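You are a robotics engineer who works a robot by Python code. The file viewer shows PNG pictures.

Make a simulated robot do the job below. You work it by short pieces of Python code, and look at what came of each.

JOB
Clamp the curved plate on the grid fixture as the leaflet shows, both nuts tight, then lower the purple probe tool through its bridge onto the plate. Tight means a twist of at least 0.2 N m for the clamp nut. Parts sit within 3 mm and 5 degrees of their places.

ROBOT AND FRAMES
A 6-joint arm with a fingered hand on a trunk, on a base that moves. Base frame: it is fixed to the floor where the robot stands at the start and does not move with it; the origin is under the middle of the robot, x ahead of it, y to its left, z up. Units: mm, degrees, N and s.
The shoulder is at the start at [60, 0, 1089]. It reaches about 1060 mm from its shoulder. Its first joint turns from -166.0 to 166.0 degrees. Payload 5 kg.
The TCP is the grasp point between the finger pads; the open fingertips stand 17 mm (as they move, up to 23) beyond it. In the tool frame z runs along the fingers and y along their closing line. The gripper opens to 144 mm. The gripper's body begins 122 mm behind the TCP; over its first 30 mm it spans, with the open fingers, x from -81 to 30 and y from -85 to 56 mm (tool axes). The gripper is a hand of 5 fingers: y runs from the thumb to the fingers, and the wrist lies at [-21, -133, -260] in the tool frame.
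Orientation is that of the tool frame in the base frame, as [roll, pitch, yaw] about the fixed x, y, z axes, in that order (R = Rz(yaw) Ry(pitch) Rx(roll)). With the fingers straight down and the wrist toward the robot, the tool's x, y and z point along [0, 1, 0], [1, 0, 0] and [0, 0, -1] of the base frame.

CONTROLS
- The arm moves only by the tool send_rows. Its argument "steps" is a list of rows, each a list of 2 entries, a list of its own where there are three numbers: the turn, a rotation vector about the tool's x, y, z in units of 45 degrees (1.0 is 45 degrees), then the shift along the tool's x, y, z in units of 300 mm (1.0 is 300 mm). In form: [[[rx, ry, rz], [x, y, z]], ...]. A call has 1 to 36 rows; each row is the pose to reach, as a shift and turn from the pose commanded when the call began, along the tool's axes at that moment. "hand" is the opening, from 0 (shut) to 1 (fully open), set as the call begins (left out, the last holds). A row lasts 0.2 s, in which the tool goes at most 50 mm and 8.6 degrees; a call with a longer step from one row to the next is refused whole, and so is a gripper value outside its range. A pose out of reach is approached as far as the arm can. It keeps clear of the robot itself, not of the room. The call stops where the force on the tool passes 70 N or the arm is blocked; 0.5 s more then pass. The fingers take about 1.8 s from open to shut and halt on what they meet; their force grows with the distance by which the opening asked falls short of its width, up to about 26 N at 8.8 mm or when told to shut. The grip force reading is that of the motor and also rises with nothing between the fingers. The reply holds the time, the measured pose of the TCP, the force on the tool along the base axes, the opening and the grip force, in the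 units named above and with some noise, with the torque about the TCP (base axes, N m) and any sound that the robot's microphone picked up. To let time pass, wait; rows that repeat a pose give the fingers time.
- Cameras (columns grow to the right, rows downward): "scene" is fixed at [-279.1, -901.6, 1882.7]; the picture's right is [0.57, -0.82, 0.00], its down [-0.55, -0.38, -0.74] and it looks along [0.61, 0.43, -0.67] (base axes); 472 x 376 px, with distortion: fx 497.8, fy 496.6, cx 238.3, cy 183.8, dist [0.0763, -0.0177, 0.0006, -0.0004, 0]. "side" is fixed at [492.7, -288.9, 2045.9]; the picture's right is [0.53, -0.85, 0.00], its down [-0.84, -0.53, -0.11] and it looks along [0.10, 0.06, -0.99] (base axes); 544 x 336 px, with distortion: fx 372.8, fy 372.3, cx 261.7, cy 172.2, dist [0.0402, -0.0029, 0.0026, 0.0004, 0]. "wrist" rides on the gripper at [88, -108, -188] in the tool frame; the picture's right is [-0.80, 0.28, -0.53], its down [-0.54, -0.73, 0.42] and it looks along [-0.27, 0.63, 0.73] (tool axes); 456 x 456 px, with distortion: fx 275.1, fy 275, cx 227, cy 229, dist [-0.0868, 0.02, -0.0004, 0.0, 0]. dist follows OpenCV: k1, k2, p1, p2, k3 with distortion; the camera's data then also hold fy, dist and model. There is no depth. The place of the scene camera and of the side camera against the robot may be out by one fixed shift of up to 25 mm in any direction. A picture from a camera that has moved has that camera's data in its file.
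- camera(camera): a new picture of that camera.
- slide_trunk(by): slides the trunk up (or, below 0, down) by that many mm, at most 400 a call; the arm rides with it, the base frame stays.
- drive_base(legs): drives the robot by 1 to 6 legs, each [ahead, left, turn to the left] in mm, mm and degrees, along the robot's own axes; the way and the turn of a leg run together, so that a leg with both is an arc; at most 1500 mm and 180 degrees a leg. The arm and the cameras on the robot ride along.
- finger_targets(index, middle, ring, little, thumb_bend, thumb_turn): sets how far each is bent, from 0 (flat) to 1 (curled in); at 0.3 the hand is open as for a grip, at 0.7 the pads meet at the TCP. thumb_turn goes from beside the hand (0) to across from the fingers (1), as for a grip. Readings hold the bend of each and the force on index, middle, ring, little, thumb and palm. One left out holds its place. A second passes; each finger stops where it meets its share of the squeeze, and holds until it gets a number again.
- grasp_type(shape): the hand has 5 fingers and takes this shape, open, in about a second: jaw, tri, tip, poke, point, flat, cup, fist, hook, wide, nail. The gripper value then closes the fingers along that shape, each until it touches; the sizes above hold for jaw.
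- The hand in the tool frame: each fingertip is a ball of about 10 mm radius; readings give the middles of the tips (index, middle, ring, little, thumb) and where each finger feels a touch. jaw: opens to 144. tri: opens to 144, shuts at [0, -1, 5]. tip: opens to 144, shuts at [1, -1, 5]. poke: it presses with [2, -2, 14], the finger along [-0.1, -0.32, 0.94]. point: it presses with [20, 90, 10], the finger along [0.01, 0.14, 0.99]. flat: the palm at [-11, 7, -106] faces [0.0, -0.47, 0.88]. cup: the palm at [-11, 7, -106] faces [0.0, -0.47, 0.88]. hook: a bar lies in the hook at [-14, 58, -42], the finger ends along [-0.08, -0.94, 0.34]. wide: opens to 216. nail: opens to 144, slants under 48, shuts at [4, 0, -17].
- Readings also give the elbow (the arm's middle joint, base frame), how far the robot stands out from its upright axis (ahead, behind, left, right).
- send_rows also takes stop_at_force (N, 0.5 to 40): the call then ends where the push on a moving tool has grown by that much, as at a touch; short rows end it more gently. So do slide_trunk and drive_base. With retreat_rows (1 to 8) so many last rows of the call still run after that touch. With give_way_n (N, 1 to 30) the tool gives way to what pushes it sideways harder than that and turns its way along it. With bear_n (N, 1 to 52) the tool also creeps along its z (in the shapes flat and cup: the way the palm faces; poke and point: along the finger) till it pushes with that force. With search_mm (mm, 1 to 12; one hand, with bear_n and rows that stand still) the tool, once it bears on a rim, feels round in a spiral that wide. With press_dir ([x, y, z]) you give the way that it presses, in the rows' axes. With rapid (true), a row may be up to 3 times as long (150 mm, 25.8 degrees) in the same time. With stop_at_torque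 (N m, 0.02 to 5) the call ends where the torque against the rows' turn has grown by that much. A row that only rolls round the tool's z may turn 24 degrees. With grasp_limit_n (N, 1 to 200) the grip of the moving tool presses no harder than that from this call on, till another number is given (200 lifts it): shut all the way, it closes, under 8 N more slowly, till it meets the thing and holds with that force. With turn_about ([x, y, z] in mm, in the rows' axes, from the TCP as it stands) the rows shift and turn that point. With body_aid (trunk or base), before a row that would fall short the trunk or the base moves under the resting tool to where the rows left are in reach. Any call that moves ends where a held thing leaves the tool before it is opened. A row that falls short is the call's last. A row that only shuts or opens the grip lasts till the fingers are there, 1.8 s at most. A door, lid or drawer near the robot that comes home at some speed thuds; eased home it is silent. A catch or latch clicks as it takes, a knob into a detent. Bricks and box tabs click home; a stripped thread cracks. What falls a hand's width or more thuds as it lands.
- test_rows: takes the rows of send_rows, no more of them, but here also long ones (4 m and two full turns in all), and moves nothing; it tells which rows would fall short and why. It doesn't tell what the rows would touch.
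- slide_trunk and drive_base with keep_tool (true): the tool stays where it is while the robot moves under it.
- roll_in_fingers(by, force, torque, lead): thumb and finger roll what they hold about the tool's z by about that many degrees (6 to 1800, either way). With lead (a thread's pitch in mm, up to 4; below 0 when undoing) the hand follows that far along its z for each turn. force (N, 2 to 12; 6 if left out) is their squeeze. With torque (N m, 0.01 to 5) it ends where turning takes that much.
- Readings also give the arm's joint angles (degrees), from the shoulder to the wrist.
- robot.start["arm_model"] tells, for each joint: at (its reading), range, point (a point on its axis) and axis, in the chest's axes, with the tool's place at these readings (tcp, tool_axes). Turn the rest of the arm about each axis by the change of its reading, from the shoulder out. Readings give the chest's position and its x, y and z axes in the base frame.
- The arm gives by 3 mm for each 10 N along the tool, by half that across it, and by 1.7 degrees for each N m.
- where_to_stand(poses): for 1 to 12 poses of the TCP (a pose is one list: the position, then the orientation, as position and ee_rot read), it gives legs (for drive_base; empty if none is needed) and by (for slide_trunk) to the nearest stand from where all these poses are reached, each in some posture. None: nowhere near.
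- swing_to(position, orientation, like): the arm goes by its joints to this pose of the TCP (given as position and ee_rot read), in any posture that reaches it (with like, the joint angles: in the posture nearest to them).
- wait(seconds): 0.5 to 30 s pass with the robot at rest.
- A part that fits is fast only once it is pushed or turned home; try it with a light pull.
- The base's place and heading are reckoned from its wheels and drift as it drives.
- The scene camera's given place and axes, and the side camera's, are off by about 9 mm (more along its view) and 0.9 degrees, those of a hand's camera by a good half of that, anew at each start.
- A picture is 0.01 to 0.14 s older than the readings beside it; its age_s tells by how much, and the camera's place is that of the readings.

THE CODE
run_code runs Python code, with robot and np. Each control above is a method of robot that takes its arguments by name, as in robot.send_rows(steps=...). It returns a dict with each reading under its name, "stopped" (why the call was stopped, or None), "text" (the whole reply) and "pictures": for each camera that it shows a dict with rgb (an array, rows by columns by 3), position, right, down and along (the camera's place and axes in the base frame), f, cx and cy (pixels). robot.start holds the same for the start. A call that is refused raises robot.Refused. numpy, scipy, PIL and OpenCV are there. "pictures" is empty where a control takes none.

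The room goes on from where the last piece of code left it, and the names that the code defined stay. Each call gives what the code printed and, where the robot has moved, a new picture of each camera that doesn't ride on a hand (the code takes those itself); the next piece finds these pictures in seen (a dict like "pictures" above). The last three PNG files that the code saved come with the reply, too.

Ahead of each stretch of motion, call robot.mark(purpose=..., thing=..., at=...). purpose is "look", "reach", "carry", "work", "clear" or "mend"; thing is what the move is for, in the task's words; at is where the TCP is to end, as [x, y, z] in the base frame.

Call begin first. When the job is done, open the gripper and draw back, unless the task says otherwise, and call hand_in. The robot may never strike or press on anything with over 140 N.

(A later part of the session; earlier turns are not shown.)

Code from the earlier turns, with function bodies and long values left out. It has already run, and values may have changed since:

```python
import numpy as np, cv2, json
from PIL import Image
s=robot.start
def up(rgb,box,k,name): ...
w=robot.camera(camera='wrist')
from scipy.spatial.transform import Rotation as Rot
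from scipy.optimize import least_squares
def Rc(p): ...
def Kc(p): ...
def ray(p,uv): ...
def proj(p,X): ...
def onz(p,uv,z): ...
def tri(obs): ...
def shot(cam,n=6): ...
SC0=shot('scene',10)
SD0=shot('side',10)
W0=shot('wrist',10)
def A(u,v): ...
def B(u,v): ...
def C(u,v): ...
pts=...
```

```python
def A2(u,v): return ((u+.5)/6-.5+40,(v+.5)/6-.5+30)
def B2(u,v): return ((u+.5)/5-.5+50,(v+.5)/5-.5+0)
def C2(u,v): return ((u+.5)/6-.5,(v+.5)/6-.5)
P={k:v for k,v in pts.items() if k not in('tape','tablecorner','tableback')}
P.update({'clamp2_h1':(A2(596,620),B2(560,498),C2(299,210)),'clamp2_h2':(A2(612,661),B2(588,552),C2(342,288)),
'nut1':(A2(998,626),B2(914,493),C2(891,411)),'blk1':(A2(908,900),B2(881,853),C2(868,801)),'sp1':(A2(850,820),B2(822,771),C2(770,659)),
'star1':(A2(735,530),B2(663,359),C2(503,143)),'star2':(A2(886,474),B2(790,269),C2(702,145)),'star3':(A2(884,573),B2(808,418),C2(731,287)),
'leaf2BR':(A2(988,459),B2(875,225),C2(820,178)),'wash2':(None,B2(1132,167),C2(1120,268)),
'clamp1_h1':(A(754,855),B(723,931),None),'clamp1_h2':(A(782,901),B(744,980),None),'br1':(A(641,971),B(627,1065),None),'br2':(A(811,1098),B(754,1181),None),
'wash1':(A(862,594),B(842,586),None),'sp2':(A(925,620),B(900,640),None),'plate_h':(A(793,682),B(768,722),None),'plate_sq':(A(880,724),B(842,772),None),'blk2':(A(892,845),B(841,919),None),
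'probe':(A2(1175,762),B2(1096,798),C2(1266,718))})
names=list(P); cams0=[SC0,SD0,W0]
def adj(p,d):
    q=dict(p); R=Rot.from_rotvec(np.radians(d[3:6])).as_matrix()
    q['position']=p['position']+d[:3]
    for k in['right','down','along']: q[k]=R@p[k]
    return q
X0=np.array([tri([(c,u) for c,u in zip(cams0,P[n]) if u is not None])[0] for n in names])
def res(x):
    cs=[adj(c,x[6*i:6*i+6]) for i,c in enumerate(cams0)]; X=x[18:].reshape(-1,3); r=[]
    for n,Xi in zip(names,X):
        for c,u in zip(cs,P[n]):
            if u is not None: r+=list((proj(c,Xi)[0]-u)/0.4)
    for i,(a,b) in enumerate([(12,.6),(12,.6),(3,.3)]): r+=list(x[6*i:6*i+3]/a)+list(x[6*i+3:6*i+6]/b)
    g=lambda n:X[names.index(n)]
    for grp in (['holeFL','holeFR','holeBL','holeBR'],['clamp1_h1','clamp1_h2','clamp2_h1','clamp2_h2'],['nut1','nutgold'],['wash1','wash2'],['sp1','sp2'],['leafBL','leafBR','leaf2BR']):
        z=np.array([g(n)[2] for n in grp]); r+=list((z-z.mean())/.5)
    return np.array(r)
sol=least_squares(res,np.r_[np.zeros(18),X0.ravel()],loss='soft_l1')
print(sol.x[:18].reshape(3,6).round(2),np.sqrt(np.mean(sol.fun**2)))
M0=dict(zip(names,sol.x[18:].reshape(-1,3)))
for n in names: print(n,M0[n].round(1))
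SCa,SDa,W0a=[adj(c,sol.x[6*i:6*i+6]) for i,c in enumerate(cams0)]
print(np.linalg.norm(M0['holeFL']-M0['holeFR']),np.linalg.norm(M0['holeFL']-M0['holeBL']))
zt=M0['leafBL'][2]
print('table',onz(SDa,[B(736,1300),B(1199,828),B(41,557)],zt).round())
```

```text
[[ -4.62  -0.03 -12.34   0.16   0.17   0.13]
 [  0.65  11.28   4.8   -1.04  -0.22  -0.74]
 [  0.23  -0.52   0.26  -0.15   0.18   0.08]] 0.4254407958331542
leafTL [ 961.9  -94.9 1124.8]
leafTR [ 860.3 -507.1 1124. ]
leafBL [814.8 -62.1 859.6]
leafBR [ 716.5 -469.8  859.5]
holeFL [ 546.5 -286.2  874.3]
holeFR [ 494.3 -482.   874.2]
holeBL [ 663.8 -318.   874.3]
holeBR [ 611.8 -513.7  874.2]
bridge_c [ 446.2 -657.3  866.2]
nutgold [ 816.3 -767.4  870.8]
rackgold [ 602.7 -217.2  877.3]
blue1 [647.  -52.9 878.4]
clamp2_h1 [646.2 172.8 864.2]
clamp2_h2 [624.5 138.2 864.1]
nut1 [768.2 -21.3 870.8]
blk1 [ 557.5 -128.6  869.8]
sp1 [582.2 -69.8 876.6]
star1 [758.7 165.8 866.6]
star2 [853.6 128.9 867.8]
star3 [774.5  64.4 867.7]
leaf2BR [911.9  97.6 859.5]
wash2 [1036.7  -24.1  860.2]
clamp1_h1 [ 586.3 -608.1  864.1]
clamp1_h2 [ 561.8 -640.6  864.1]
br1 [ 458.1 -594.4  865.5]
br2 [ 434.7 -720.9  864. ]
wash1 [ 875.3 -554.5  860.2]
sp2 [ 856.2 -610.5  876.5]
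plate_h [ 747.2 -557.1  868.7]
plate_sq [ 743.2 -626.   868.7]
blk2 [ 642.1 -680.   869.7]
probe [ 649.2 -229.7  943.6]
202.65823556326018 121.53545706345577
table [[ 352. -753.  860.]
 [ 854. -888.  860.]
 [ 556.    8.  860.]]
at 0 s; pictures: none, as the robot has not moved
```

```python
AM=robot.start['arm_model']
JI=[0,1,3,4,5,6]
q0=np.array(AM['at']); AX=np.array(AM['axis']); PT=np.array(AM['point']); RNG=np.array(AM['range'])
T0=np.array(AM['tcp']); R0=np.array(AM['tool_axes']).T
def fk(q,allp=False):
    R=np.eye(3);t=np.zeros(3);pts=[]
    for i in JI:
        pts.append(R@PT[i]+t)
        Ri=Rot.from_rotvec(AX[i]/np.linalg.norm(AX[i])*np.radians(q[i]-q0[i])).as_matrix()
        t=t+R@(PT[i]-Ri@PT[i]); R=R@Ri
    if allp: return R@T0+t,R@R0,pts
    return R@T0+t,R@R0
def ik(p,R,qs,chest,hd=0):
    Rz=Rot.from_euler('z',hd,degrees=True).as_matrix()
    pl=Rz.T@(np.array(p)-chest);Rl=Rz.T@R
    def f(x):
        q=np.zeros(7);q[JI]=x;t,Rr=fk(q)
        return np.r_[t-pl,Rot.from_matrix(Rr@Rl.T).as_rotvec()*300]
    s=least_squares(f,np.clip(np.array(qs)[JI],RNG[JI,0]+.1,RNG[JI,1]-.1),bounds=(RNG[JI,0],RNG[JI,1]),max_nfev=60)
    q=np.zeros(7);q[JI]=s.x
    return q,np.linalg.norm(s.fun)
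def Rd(h,tilt=0,side=0):
    # hand down, tool y heading h (deg, base frame); tilt>0 turns fingers forward
    return (Rot.from_euler('z',h,degrees=True)*Rot.from_euler('y',-tilt,degrees=True)*Rot.from_euler('x',side,degrees=True)).as_matrix()@np.array([[0,1,0],[1,0,0],[0,0,-1.]])
TH=-15.
U=np.array([np.cos(np.radians(TH)),np.sin(np.radians(TH)),0]);V=np.array([-U[1],U[0],0])
def uvz(u,v,z): return U*u+V*v+np.array([0,0,z])
def touv(p): return np.array([p@U,p@V,p[2]])
tasks={'fix':((662,-237,890),0),'fixhi':((662,-237,1000),0),'fixL':((640,-237,890),60),'fixR':((640,-237,890),-60),'fixR90':((640,-237,890),-90),'fixL90':((640,-237,890),90),'blue1':((638,116,880),0),'bush':((638,-54,880),0),'sp1':((580,83,870),0),
'wash2':((1007,244,860),0),'wash1':((989,-310,860),30),'nut2':((986,-530,865),-20),'clamp2':((580,320,860),-20),'clamp2b':((580,320,860),60),'bridge':((600,-520,860),0),'plate':((870,-380,860),10)}
for (bu,bv,cz) in [(170,-110,1088),(170,-110,980),(130,-110,1040)]:
    ch=uvz(bu,bv,cz); print('stand',ch.round())
    for k,(p,h) in tasks.items():
        q,e=ik(uvz(*p),Rd(TH+h),[10,20,0,100,0,30,-60],ch,TH); print('  ',k,q.round(),round(e,1))
```

```text
stand [ 136. -150. 1088.]
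   fix [ 26.   0.   0. 140.  66.  19. -97.] 0.0
   fixhi [ 26. -12.   0. 134.  26.  33. -61.] 0.0
   fixL [  35.   15.    0.  121.   27.   67. -143.] 0.0
   fixR [  4.  -1.   0. 141. -74.  39.  99.] 0.0
   fixR90 [ -1.   8.   0. 131. -65.  63. 108.] 0.0
   fixL90 [  31.   23.    0.  109.    8.   85. -163.] 0.0
   blue1 [-37.   3.   0. 139. -79.  26.  96.] 0.0
   bush [ -7.  -5.   0. 147. -58.   6.  61.] 11.4
   sp1 [-38.  -3.   0. 147. -79.  27.  97.] 13.0
   wash2 [-27.  60.   0.  51. -38.  45.  32.] 0.0
   wash1 [ 24.  58.   0.  55.  23.  59. -90.] 0.0
   nut2 [ 32.  64.   0.  44.   1.  43. -31.] 0.0
   clamp2 [-65.  26.   0. 110. -66.  61. 102.] 0.0
   clamp2b [-45.  17.   0. 124.  70.  11. -87.] 0.0
   bridge [  61.   25.    0.  112.   46.   45. -118.] 0.0
   plate [ 32.  39.   0.  89.  38.  38. -88.] 0.0
stand [ 136. -150.  980.]
   fix [ 26. -12.   0. 134.  26.  33. -61.] 0.0
   fixhi [ 26. -18.   0. 123.  10.  51. -52.] 0.0
   fixL [  35.    5.    0.  116.   17.   81. -137.] 0.0
   fixR [  4. -13.   0. 135. -59.  52.  71.] 0.0
   fixR90 [ -1.  -3.   0. 125. -63.  77.  90.] 0.0
   fixL90 [  31.   14.    0.  104.    0.  101. -162.] 0.0
   blue1 [-37. -10.   0. 133. -52.  38.  59.] 0.0
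   bush [ -7. -21.   0. 143. -18.  25.  10.] 0.0
   sp1 [-38. -20.   0. 144. -53.  39.  60.] 0.0
   wash2 [-27.  55.   0.  44. -37.  57.  22.] 0.0
   wash1 [ 24.  52.   0.  50.  15.  69. -86.] 0.0
   nut2 [ 32.  60.   0.  36.  -5.  57. -32.] 0.0
   clamp2 [-65.  16.   0. 106. -63.  72.  87.] 0.0
   clamp2b [-45.   5.   0. 120.  21.  23. -43.] 0.0
   bridge [  61.   15.    0.  109.   31.   55. -105.] 0.0
   plate [ 32.  31.   0.  85.  25.  48. -78.] 0.0
stand [  97. -140. 1040.]
   fix [ 24.  -0.   0. 132.  41.  23. -70.] 0.0
   fixhi [ 24. -10.   0. 124.  16.  39. -51.] 0.0
   fixL [  32.   15.    0.  113.   23.   73. -137.] 0.0
   fixR [  4.  -1.   0. 133. -65.  45.  85.] 0.0
   fixR90 [ -1.   8.   0. 122. -64.  70.  98.] 0.0
   fixL90 [  29.   24.    0.  101.    5.   93. -160.] 0.0
   blue1 [-33.   2.   0. 132. -61.  28.  72.] 0.0
   bush [ -6.  -7.   0. 141. -25.  12.  24.] 0.0
   sp1 [-34.  -7.   0. 143. -66.  27.  78.] 0.0
   wash2 [-26.  71.   0.  23. -36.  62.  17.] 0.0
   wash1 [ 22.  66.   0.  33.  14.  71. -84.] 0.0
   nut2 [ 31.  77.   0.  12.  -9.  63. -30.] 6.0
   clamp2 [-61.  24.   0. 105. -64.  64.  92.] 0.0
   clamp2b [-42.  15.   0. 118.  40.  18. -63.] 0.0
   bridge [  57.   23.    0.  107.   39.   47. -107.] 0.0
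   plate [ 30.  40.   0.  79.  28.  44. -78.] 0.0
at 0 s; pictures: none, as the robot has not moved
```

```python
CAMp=np.array([88,-108,-188.])
Rst=Rot.from_euler('xyz',robot.start['ee_rot'],degrees=True).as_matrix()
w0=robot.start['pictures']['wrist']
CAMR=Rc(w0)@Rst   # rows: right, down, along in tool axes
CAMp=Rst.T@(w0['position']-np.array(robot.start['position']))
print(CAMp,CAMR)
def vcam(p,R):
    c=dict(W0); c['position']=p+R@CAMp; M=CAMR@R.T; c['right'],c['down'],c['along']=M; return c
LBL,LBR,LTL=M0['leafBL'],M0['leafBR'],M0['leafTL']
def leaf(a,b): return LBL+(LBR-LBL)*a+(LTL-LBL)*b
Ln=np.cross(LBR-LBL,LTL-LBL);Ln/=np.linalg.norm(Ln);print(Ln)
box=np.array([[x,y,z] for x in(-82,34) for y in(-94,91) for z in(-184,14)]+[[120,-108,-188],[88,-75,-170],[110,-90,-160]])
CH=np.array([130,-170,958.])
def score(x,ab,verbose=False):
    p=x[:3];R=Rd(x[3],x[4],x[5]);c=vcam(p,R)
    X=np.array([leaf(a,b) for a,b in ab]);uv=proj(c,X)
    e1=(LBR-LBL)/np.linalg.norm(LBR-LBL);e2=(LTL-LBL)/np.linalg.norm(LTL-LBL)
    J=np.stack([proj(c,X+e1)-uv,proj(c,X+e2)-uv],2);sv=np.linalg.svd(J,compute_uv=False)[:,1]
    pen=np.sum(np.maximum(0,8-uv))+np.sum(np.maximum(0,uv-447))+np.sum(np.maximum(0,np.minimum(uv[:,0]-205,uv[:,1]-140)))
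    B_=p+box@R.T
    pen+=5*np.sum(np.maximum(0,40-(B_-LBL)@Ln))+5*np.sum(np.maximum(0,985-B_[:,2]))
    pen+=100*np.sum(((X-c['position'])@c['along'])<20)
    if verbose: print(uv.round(),sv.round(2),pen)
    return -(sv.min()+.5*sv.mean())+pen*.02+0.00002*((x[3]-TH)**2+x[4]**2+x[5]**2)
from scipy.optimize import differential_evolution
LP=[]
for ab in ([(a,b) for a in(.4,.7,.98) for b in(.03,.45,.87)],[(a,b) for a in(.02,.3,.6) for b in(.03,.45,.87)]):
    r=differential_evolution(score,[(450,850),(-600,100),(950,1250),(-75,30),(-20,50),(-30,30)],args=(ab,),seed=1,maxiter=120,popsize=12,polish=False)
    print(r.x.round(),touv(r.x[:3]).round(),r.fun);score(r.x,ab,True);LP.append(r.x)
    print(ik(r.x[:3],Rd(*r.x[3:]),[10,20,0,100,0,30,-60],CH))
```

```text
[  88.47401194 -106.8        -186.8547008 ] [[-0.79743166  0.2828     -0.53310903]
 [-0.54135968 -0.7256      0.4246455 ]
 [-0.26672341  0.6273      0.73166663]]
[-0.84526926  0.20363485  0.49401694]
[ 6.300e+02 -5.050e+02  1.027e+03  1.000e+00  1.600e+01 -3.000e+00] [ 739. -325. 1027.] -1.06449852593638
[[  8. 150.]
 [ 72.  79.]
 [140.   9.]
 [ 75. 216.]
 [140. 146.]
 [207.  76.]
 [139. 276.]
 [203. 208.]
 [270. 140.]] [0.71 0.74 0.75 0.72 0.75 0.75 0.71 0.74 0.73] 0.0
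(array([  55.22318276,   -4.0593976 ,    0.        ,  109.63075637,
         38.85517394,   59.96662811, -100.4541636 ]), np.float64(5.072647390531834e-13))
[ 6.700e+02 -3.480e+02  1.027e+03  1.000e+00  1.600e+01 -3.000e+00] [ 737. -162. 1027.] -1.0636326720376086
[[  8. 152.]
 [ 71.  80.]
 [139.   9.]
 [ 71. 213.]
 [135. 142.]
 [203.  72.]
 [140. 278.]
 [205. 209.]
 [271. 140.]] [0.71 0.75 0.76 0.72 0.76 0.76 0.71 0.75 0.74] 0.29875735888987265
(array([ 33.76690179, -17.52790462,   0.        , 122.16853709,
        34.50384011,  41.58326809, -74.05926426]), np.float64(3.226215187322801e-13))
at 0 s; pictures: none, as the robot has not moved
```

```python
for ab in ([(a,b) for a in(.6,.98) for b in(.03,.5)],[(a,b) for a in(.2,.5,.8) for b in(.58,.87)],[(a,b) for a in(.2,.6) for b in(.35,.87)],[(a,b) for a in(.6,.98) for b in(.03,.45,.85)]):
    r=differential_evolution(score,[(450,900),(-600,100),(950,1300),(-95,30),(-30,70),(-50,50)],args=(ab,),seed=1,maxiter=150,popsize=12,polish=False)
    print(r.x.round(),touv(r.x[:3]).round(),r.fun);score(r.x,ab,True);LP.append(r.x)
    print(ik(r.x[:3],Rd(*r.x[3:]),[10,20,0,100,0,30,-60],CH))
```

```text
[ 664. -531. 1040.    9.    7.  -41.] [ 779. -341. 1040.] -1.3127772464171685
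[[  9.  31.]
 [167.   9.]
 [ 70. 200.]
 [200. 170.]] [1.12 1.02 0.9  0.87] 0.0
(array([ 38.7662994 , -11.08302306,   0.        , 117.87450981,
        25.42722484,  19.93946901, -89.39730507]), np.float64(1.8031642781264626e-13))
[ 818. -411. 1218.   28.   11.  -49.] [ 896. -185. 1218.] -1.2971461740479762
[[ 10.  15.]
 [108.  28.]
 [ 16. 148.]
 [112. 149.]
 [ 27. 276.]
 [118. 267.]] [1.02 0.9  1.04 0.95 0.98 0.9 ] 0.0
(array([ 22.00012278,  -3.17857727,   0.        ,  89.56917203,
         8.91591093,  33.72984688, -81.87450018]), np.float64(1.5260492281160086e-13))
[ 708. -378. 1038.   -9.   16.   -6.] [ 781. -182. 1038.] -1.2931736106325067
[[  9. 129.]
 [107.  10.]
 [138. 230.]
 [227. 124.]] [0.95 0.97 0.85 0.85] 0.0
(array([ 28.104224  , -13.68803298,   0.        , 117.52081511,
        17.48019183,  29.32609494, -44.8776542 ]), np.float64(3.4054205372698097e-12))
[ 725. -477. 1081.  -35.   31.   26.] [ 824. -273. 1081.] -1.224227153170177
[[  9. 445.]
 [ 31. 316.]
 [ 54. 201.]
 [169. 444.]
 [184. 330.]
 [198. 226.]] [0.99 0.98 0.92 0.82 0.85 0.82] 0.0
(array([ 46.57325278,  -6.93411895,   0.        , 117.64058523,
        79.58892077,  36.54922464, -86.34010245]), np.float64(3.760177585714523e-13))
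at 0 s; pictures: none, as the robot has not moved
```

```python
from scipy.spatial.transform import Slerp
from scipy.interpolate import PchipInterpolator, CubicSpline
ST={'r':robot.start}
def pose(r=None):
    r=r or ST['r']; return np.array(r['position'],float),Rot.from_euler('xyz',r['ee_rot'],degrees=True).as_matrix()
def show(r,full=False):
    ST['r']=r
    print('t',r['time_s'],'pos',r['position'],'rot',r['ee_rot'],'F',r['contact_force'],'T',r['ft_torque'],'w',r['gripper_width'],'gf',r['gripper_force'],'stop',r['stopped'])
    known=('time_s','position','ee_rot','contact_force','ft_torque','gripper_width','gripper_force','shape','bend','finger forces','fingertips','joint angles','elbow','trunk travel','robot x','stands out','chest ')
    for l in r['text'].split('\n'):
        if full or not l.startswith(known) or l.startswith('finger forces'): print('   ',l)
    return r
robot.mark(purpose='reach',thing='grid fixture',at=[316,-487,1002])
r=show(robot.drive_base(legs=[[132,-169,0]]),True)
r=show(robot.slide_trunk(by=-130),True)
print(r.keys())
c=robot.camera(camera='wrist');print(c.keys())
```

```text
t 1.7 pos [319.4, -488.7, 1133.3] rot [180.0, 0.1, 90.0] F [-0.4, 0.3, -0.1] T [-0.02, -0.04, -0.05] w 143.7 gf 0.0 stop None
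    time_s: 1.7
    position: [319.4, -488.7, 1133.3]
    ee_rot: [180.0, 0.1, 90.0]
    contact_force: [-0.4, 0.3, -0.1]
    ft_torque: [-0.02, -0.04, -0.05]
    gripper_width: 143.7
    gripper_force: 0.0
    shape: jaw
    bend: [0.3, 0.3, 0.3, 0.3, 0.3, 0.97]
    finger forces: [0.1, 0.0, 0.0, 0.0, 0.0, 0.1]
    fingertips: [[9.7, 80.7, 5.3], [-16.3, 82.6, 6.7], [-39.1, 82.7, -0.7], [-61.3, 80.1, -25.2], [0.3, -82.8, 3.1]]
    joint angles: [91.1, -17.9, 0.0, 119.6, 7.7, 97.6, -127.7]
    elbow: [194.8, -97.9, 1436.7]
    trunk travel left (down, up): [-498.0, 92.0]
    robot x, y, heading: [135.8, -174.2, 0.0]
    stands out: [319.0, 319.0, 319.0, 405.0]
    chest position: [132.7, -170.5, 1090.0]
    chest axes: [[1.0, -0.0003, 0.0007], [0.0003, 1.0, -0.0004], [-0.0007, 0.0004, 1.0]]
t 3.9 pos [320.4, -488.1, 1002.5] rot [180.0, 0.1, 89.9] F [0.2, 0.8, -0.1] T [0.02, 0.01, -0.02] w 143.7 gf 0.0 stop None
    time_s: 3.9
    position: [320.4, -488.1, 1002.5]
    ee_rot: [180.0, 0.1, 89.9]
    contact_force: [0.2, 0.8, -0.1]
    ft_torque: [0.02, 0.01, -0.02]
    gripper_width: 143.7
    gripper_force: 0.0
    shape: jaw
    bend: [0.3, 0.3, 0.3, 0.3, 0.3, 0.97]
    finger forces: [0.0, 0.0, 0.0, 0.1, 0.0, 0.0]
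    fingertips: [[9.7, 80.7, 5.3], [-16.3, 82.6, 6.7], [-39.1, 82.7, -0.7], [-61.3, 80.1, -25.2], [0.3, -82.8, 3.1]]
    joint angles: [91.0, -17.9, 0.0, 119.5, 7.8, 97.6, -127.6]
    elbow: [195.7, -98.3, 1307.5]
    trunk travel left (down, up): [-368.0, 222.0]
    robot x, y, heading: [135.9, -174.4, 0.0]
    stands out: [319.0, 319.0, 319.0, 406.0]
    chest position: [133.8, -172.5, 957.6]
    chest axes: [[1.0, -0.0003, 0.0003], [0.0003, 1.0, 0.0002], [-0.0003, -0.0002, 1.0]]
dict_keys(['stopped', 'text', 'time_s', 'position', 'ee_rot', 'contact_force', 'ft_torque', 'gripper_width', 'gripper_force', 'shape', 'bend', 'finger forces', 'fingertips', 'joint angles', 'elbow', 'trunk travel left (down, up)', 'robot x, y, heading', 'stands out', 'chest position', 'chest axes', 'pictures'])
dict_keys(['stopped', 'text', 'taken', 'pictures'])
at 4 s; pictures: scene, side
```

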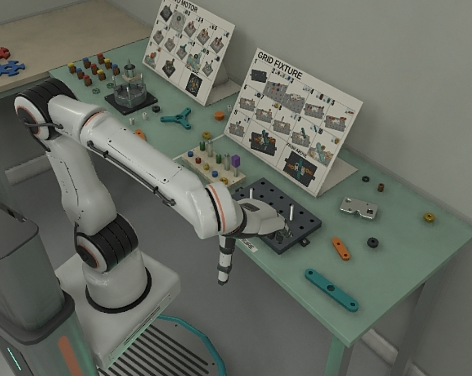

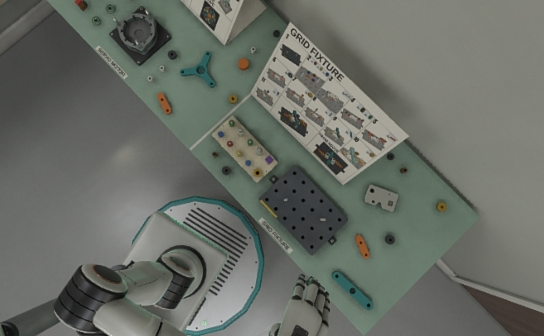

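```python
VIEWS={}
def wshot(name,n=8):
    p=shot('wrist',n); p['tcp']=pose(); p['r']=ST['r']; VIEWS[name]=p; return p
wshot('v1')
CH=np.array([133.8,-172.5,957.6])
def path(p0,R0_,wps,v=38,w=6.5,ease=True,nmin=2):
    Ps=[p0]+[np.array(a[0],float) for a in wps]; Rs=[R0_]
    for a in wps: Rs.append(Rs[-1] if a[1] is None else a[1])
    seg=[]
    for i in range(len(wps)):
        vv=wps[i][2] if len(wps[i])>2 else v
        seg.append(max(np.linalg.norm(Ps[i+1]-Ps[i])/vv,np.degrees(Rot.from_matrix(Rs[i+1]@Rs[i].T).magnitude())/w,1e-3))
    s=np.r_[0,np.cumsum(seg)]
    Rref=Rs[0]
    rv=[np.zeros(3)]
    for R in Rs[1:]:
        a=Rot.from_matrix(R@Rref.T).as_rotvec(); n=np.linalg.norm(a)
        if n>1e-6:
            b=a*(1-2*np.pi/n)
            if np.linalg.norm(b-rv[-1])<np.linalg.norm(a-rv[-1]): a=b
        rv.append(a)
    f=PchipInterpolator(s,np.c_[np.array(Ps),np.array(rv)])
    n=max(nmin,int(np.ceil(s[-1]+(1.5 if ease else 0))))
    while True:
        t=np.arange(1,n+1)/n
        if ease and n>2:
            a=min(.4,2./n); vm=1/(1-a)
            t=np.where(t<a,vm*t*t/(2*a),np.where(t>1-a,1-vm*(1-t)**2/(2*a),vm*(t-a/2)))
        Y=f(t*s[-1]); out=[(y[:3],Rot.from_rotvec(y[3:]).as_matrix()@Rref) for y in Y]
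        al=[(p0,R0_)]+out
        if all(np.linalg.norm(al[i+1][0]-al[i][0])<49 and np.degrees(Rot.from_matrix(al[i+1][1]@al[i][1].T).magnitude())<8.4 for i in range(n)): return out
        n+=1
def torows(p0,R0_,poses):
    return [[list(map(float,np.degrees(Rot.from_matrix(R0_.T@R).as_rotvec())/45)),list(map(float,R0_.T@(p-p0)/300))] for p,R in poses]
def check(poses):
    q=np.array(ST['r']['joint angles'],float);ch=np.array(ST['r']['chest position']);Q=[];worst=0
    for p,R in poses:
        q2,e=ik(p,R,q,ch);worst=max(worst,e);Q.append(q2);q=q2
    Q=np.array(Q);dq=np.abs(np.diff(np.r_[[ST['r']['joint angles']],Q],axis=0)).max()
    return worst,dq,Q
def go(wps,v=38,w=6.5,ease=True,hold=0,dry=False,quiet=False,**kw):
    p0,R0_=pose(); ps=path(p0,R0_,wps,v,w,ease)
    worst,dq,Q=check(ps)
    if not quiet: print('rows',len(ps),'ikerr',round(worst,1),'maxdq',round(dq),'minJ6',Q[:,5].min().round(),'maxJ4',Q[:,3].max().round(),'qend',Q[-1].round())
    if dry: return ps
    if worst>3: raise Exception('ik')
    ps=ps+[ps[-1]]*hold
    if len(ps)>36: raise Exception('too long')
    return show(robot.send_rows(steps=torows(p0,R0_,ps),**kw))
robot.mark(purpose='look',thing='leaflet',at=[630,-505,1030])
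r=show(robot.grasp_type(shape='nail'),True)
r=go([((480,-500,1025),Rd(0,8,-1.5)),((630,-505,1030),Rd(1,16,-3))],hand=0.2)
print(r['fingertips'],r['bend'])
p=wshot('v2');up(p['rgb'],(0,0,456,456),3,'a.png')
def rect(p,o,e1,e2,w,h,k):
    a,b=np.meshgrid((np.arange(int(w*k))+.5)/k,(np.arange(int(h*k))+.5)/k)
    X=o+a.reshape(-1,1)*e1+b.reshape(-1,1)*e2
    uv=proj(p,X).reshape(a.shape+(2,)).astype(np.float32)
    return cv2.remap(p['rgb'],uv[...,0],uv[...,1],cv2.INTER_LANCZOS4)
e1=(LBR-LBL)/np.linalg.norm(LBR-LBL);e2=(LBL-LTL)/np.linalg.norm(LTL-LBL)
Image.fromarray(rect(p,LTL,e1,e2,425,305,3.5)).save('b.png')
```

```text
t 4.8 pos [320.2, -488.1, 1002.4] rot [180.0, 0.2, 89.9] F [0.3, 0.6, -0.4] T [-0.02, 0.01, 0.02] w 140.2 gf 0.1 stop None
    time_s: 4.8
    position: [320.2, -488.1, 1002.4]
    ee_rot: [180.0, 0.2, 89.9]
    contact_force: [0.3, 0.6, -0.4]
    ft_torque: [-0.02, 0.01, 0.02]
    gripper_width: 140.2
    gripper_force: 0.1
    shape: nail
    bend: [0.32, 0.91, 0.92, 0.93, 0.31, 0.97]
    finger forces: [0.1, 0.0, 0.0, 0.1, 0.0, 0.0]
    fingertips: [[0.8, 75.4, 6.2], [-11.2, -4.5, -60.6], [-35.6, -11.2, -71.3], [-50.9, -12.8, -79.9], [0.3, -82.8, 3.1]]
    joint angles: [91.0, -18.0, 0.0, 119.6, 7.8, 97.5, -127.5]
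    elbow: [195.7, -98.3, 1307.5]
    trunk travel left (down, up): [-368.0, 222.0]
    robot x, y, heading: [135.9, -174.4, 0.0]
    stands out: [319.0, 319.0, 319.0, 406.0]
    chest position: [133.8, -172.5, 957.6]
    chest axes: [[1.0, -0.0004, 0.0003], [0.0004, 1.0, 0.0002], [-0.0003, -0.0002, 1.0]]
rows 10 ikerr 0.0 maxdq 5 minJ6 61.0 maxJ4 120.0 qend [  56.   -5.    0.  110.   38.   61. -100.]
t 7.7 pos [631.9, -504.8, 1029.0] rot [163.8, 2.6, 90.2] F [-0.7, -0.5, -0.7] T [-0.02, 0.02, 0.0] w 27.9 gf 0.1 stop None
    finger forces: [0.1, 0.0, 0.1, 0.1, 0.0, 0.1]
    joints allow a turn about the tool's z of: [30.0, -70.0]
[[3.8, 24.4, -15.2], [-12.3, -5.5, -67.4], [-34.8, -10.1, -78.9], [-52.1, -11.1, -88.2], [2.2, -24.6, -18.0]] [0.71, 0.93, 0.95, 0.96, 0.48, 1.0]
at 8 s; pictures: scene, side, a.png, b.png
```

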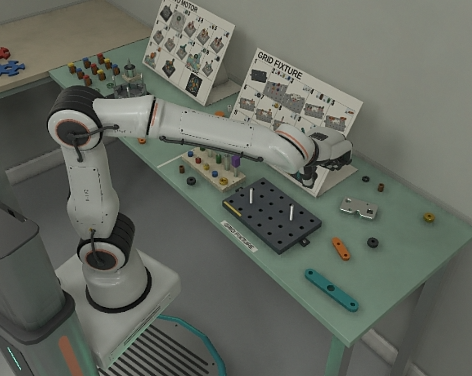

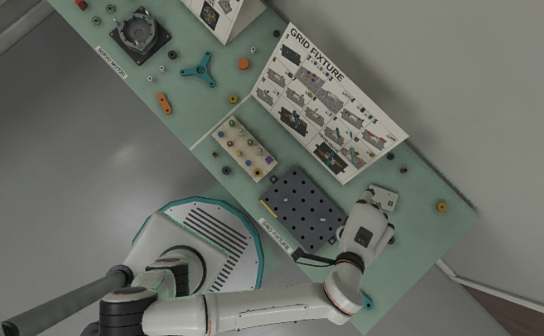

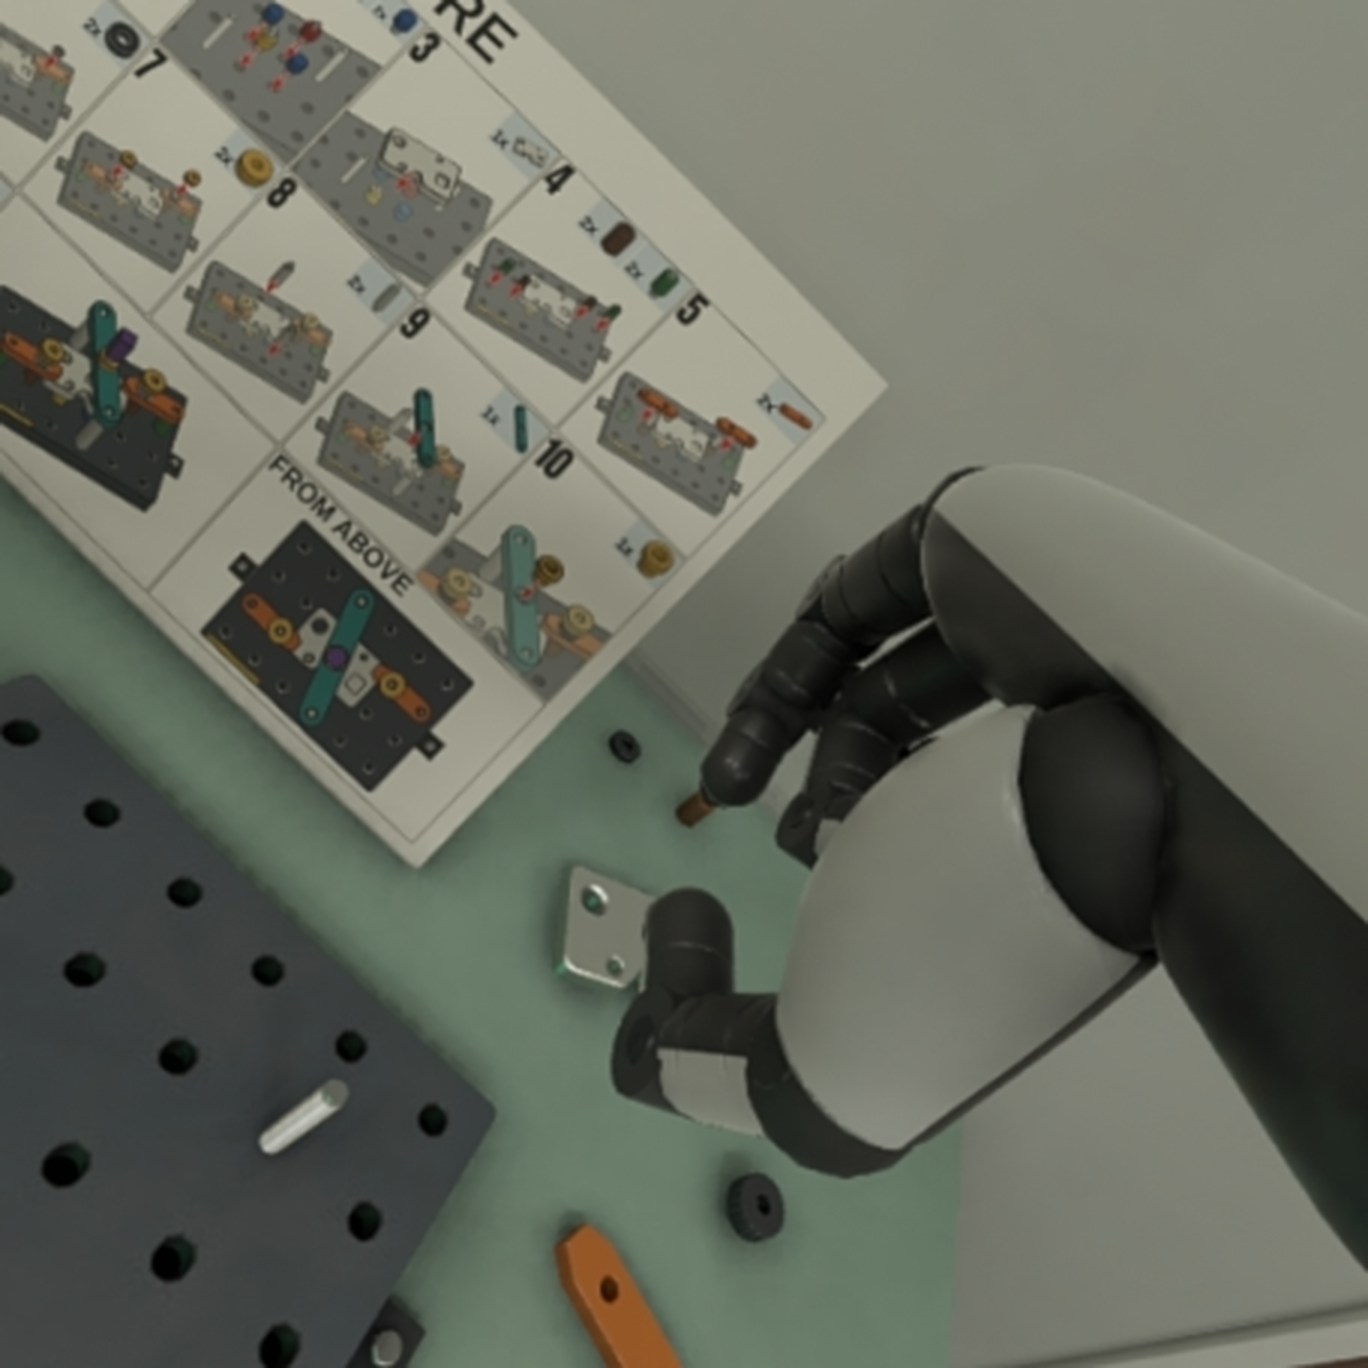

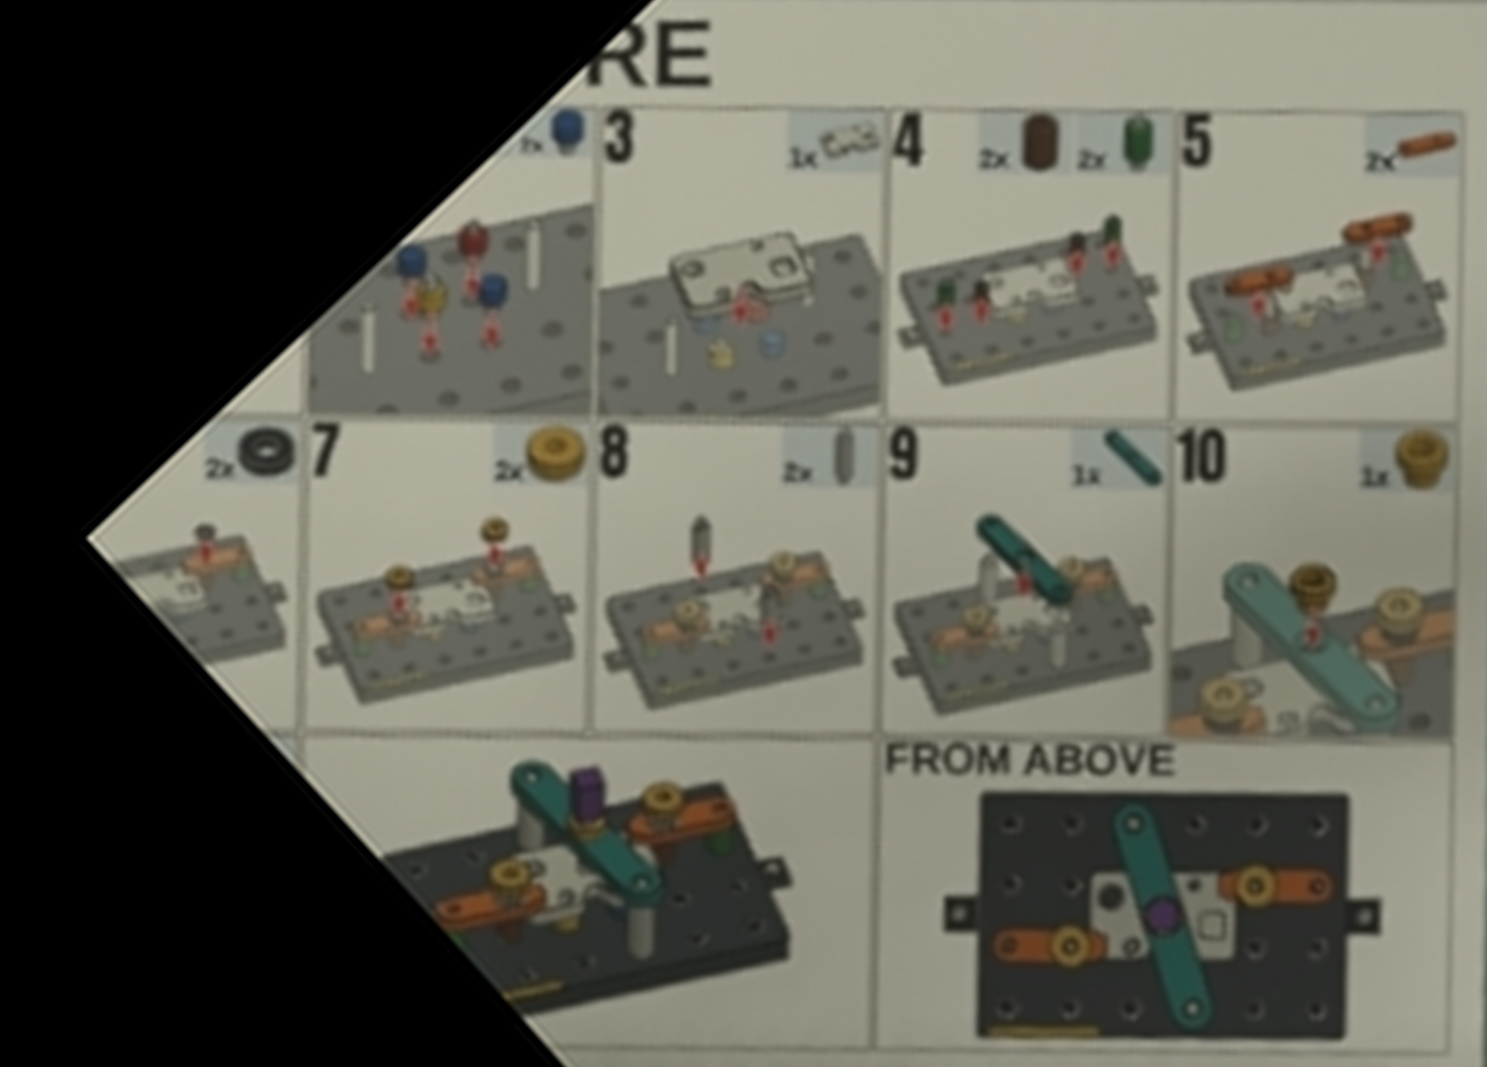

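```python
Image.fromarray(rect(VIEWS['v2'],leaf(.59,.30),e1,e2,170,92,8)).save('a.png')
for x in [(670,-300,1027,1,16,-3),(660,-250,1020,0,12,0),(650,-200,1010,0,10,0)]:
    c=vcam(np.array(x[:3],float),Rd(*x[3:]))
    print(x,proj(c,[leaf(.1,.15),leaf(.1,.45),leaf(.1,.75),leaf(.3,.85),leaf(.4,.7),M0['blue1'],M0['rackgold'],M0['probe'],M0['holeFL'],M0['holeBR']]).round().tolist())
    print((( np.array(x[:3])+box@Rd(*x[3:]).T-LBL)@Ln).min())
```

```text
(670, -300, 1027, 1, 16, -3) [[75.0, 172.0], [121.0, 123.0], [167.0, 73.0], [228.0, 101.0], [226.0, 147.0], [-106.0, 238.0], [38.0, 375.0], [103.0, 309.0], [76.0, 481.0], [276.0, 465.0]]
70.5335869535339
(660, -250, 1020, 0, 12, 0) [[119.0, 185.0], [160.0, 136.0], [204.0, 85.0], [264.0, 110.0], [263.0, 156.0], [-23.0, 261.0], [107.0, 380.0], [163.0, 322.0], [147.0, 471.0], [316.0, 456.0]]
80.01023435258725
(650, -200, 1010, 0, 10, 0) [[157.0, 193.0], [198.0, 145.0], [242.0, 96.0], [300.0, 121.0], [299.0, 166.0], [37.0, 272.0], [160.0, 384.0], [214.0, 330.0], [200.0, 467.0], [344.0, 452.0]]
92.01127276262056
at 8 s; pictures: a.png
```

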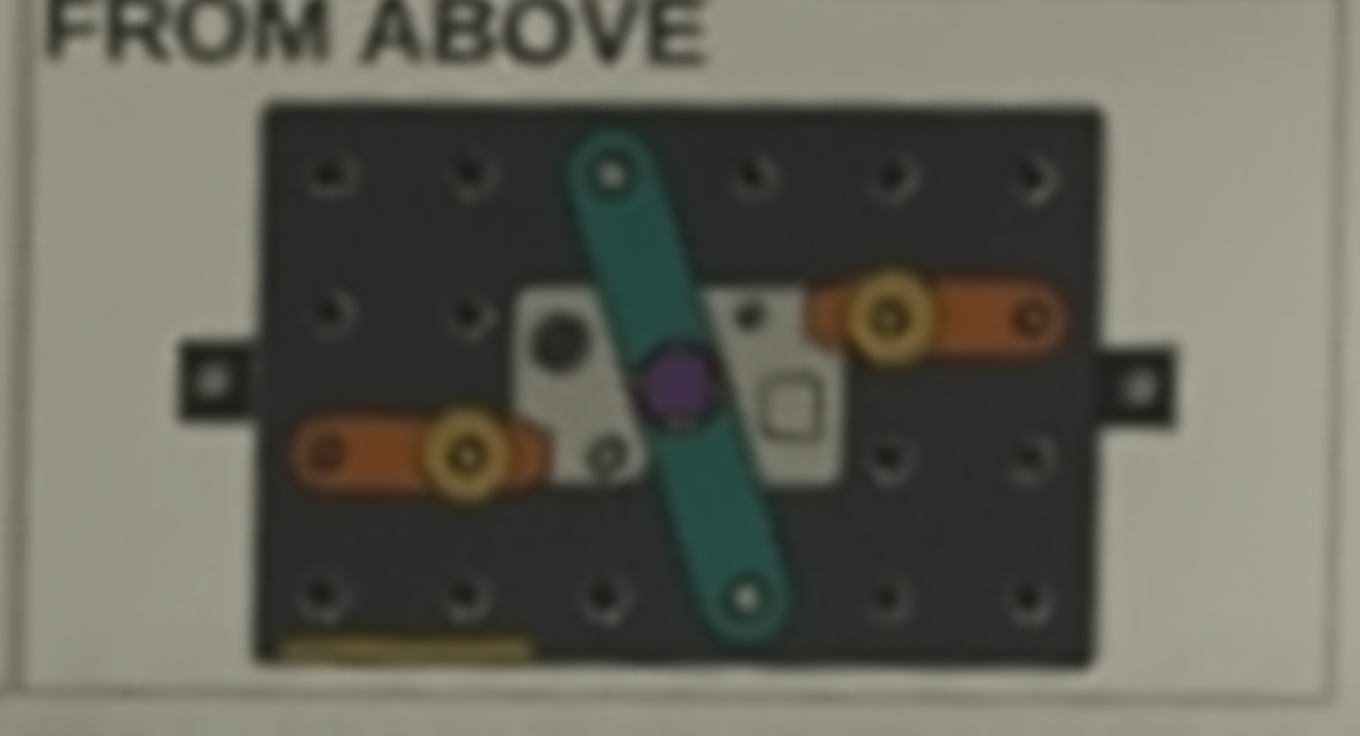

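```python
robot.mark(purpose='look',thing='leaflet',at=[655,-330,1022])
r=go([((655,-330,1022),Rd(-3,12,-2))])
p=wshot('v3');up(p['rgb'],(0,0,456,456),3,'a.png')
Image.fromarray(rect(p,LTL,e1,e2,300,305,4.5)).save('b.png')
```

```text
rows 7 ikerr 0.0 maxdq 10 minJ6 41.0 maxJ4 124.0 qend [ 30. -21.   0. 124.  23.  41. -59.]
t 9.7 pos [652.0, -329.7, 1022.0] rot [168.2, 2.0, 86.6] F [-0.3, 0.7, -0.2] T [-0.07, -0.02, 0.0] w 27.9 gf 0.0 stop None
    finger forces: [0.0, 0.0, 0.0, 0.1, 0.0, 0.1]
    joints allow a turn about the tool's z of: [0.0, -100.0]
at 10 s; pictures: scene, side, a.png, b.png
```

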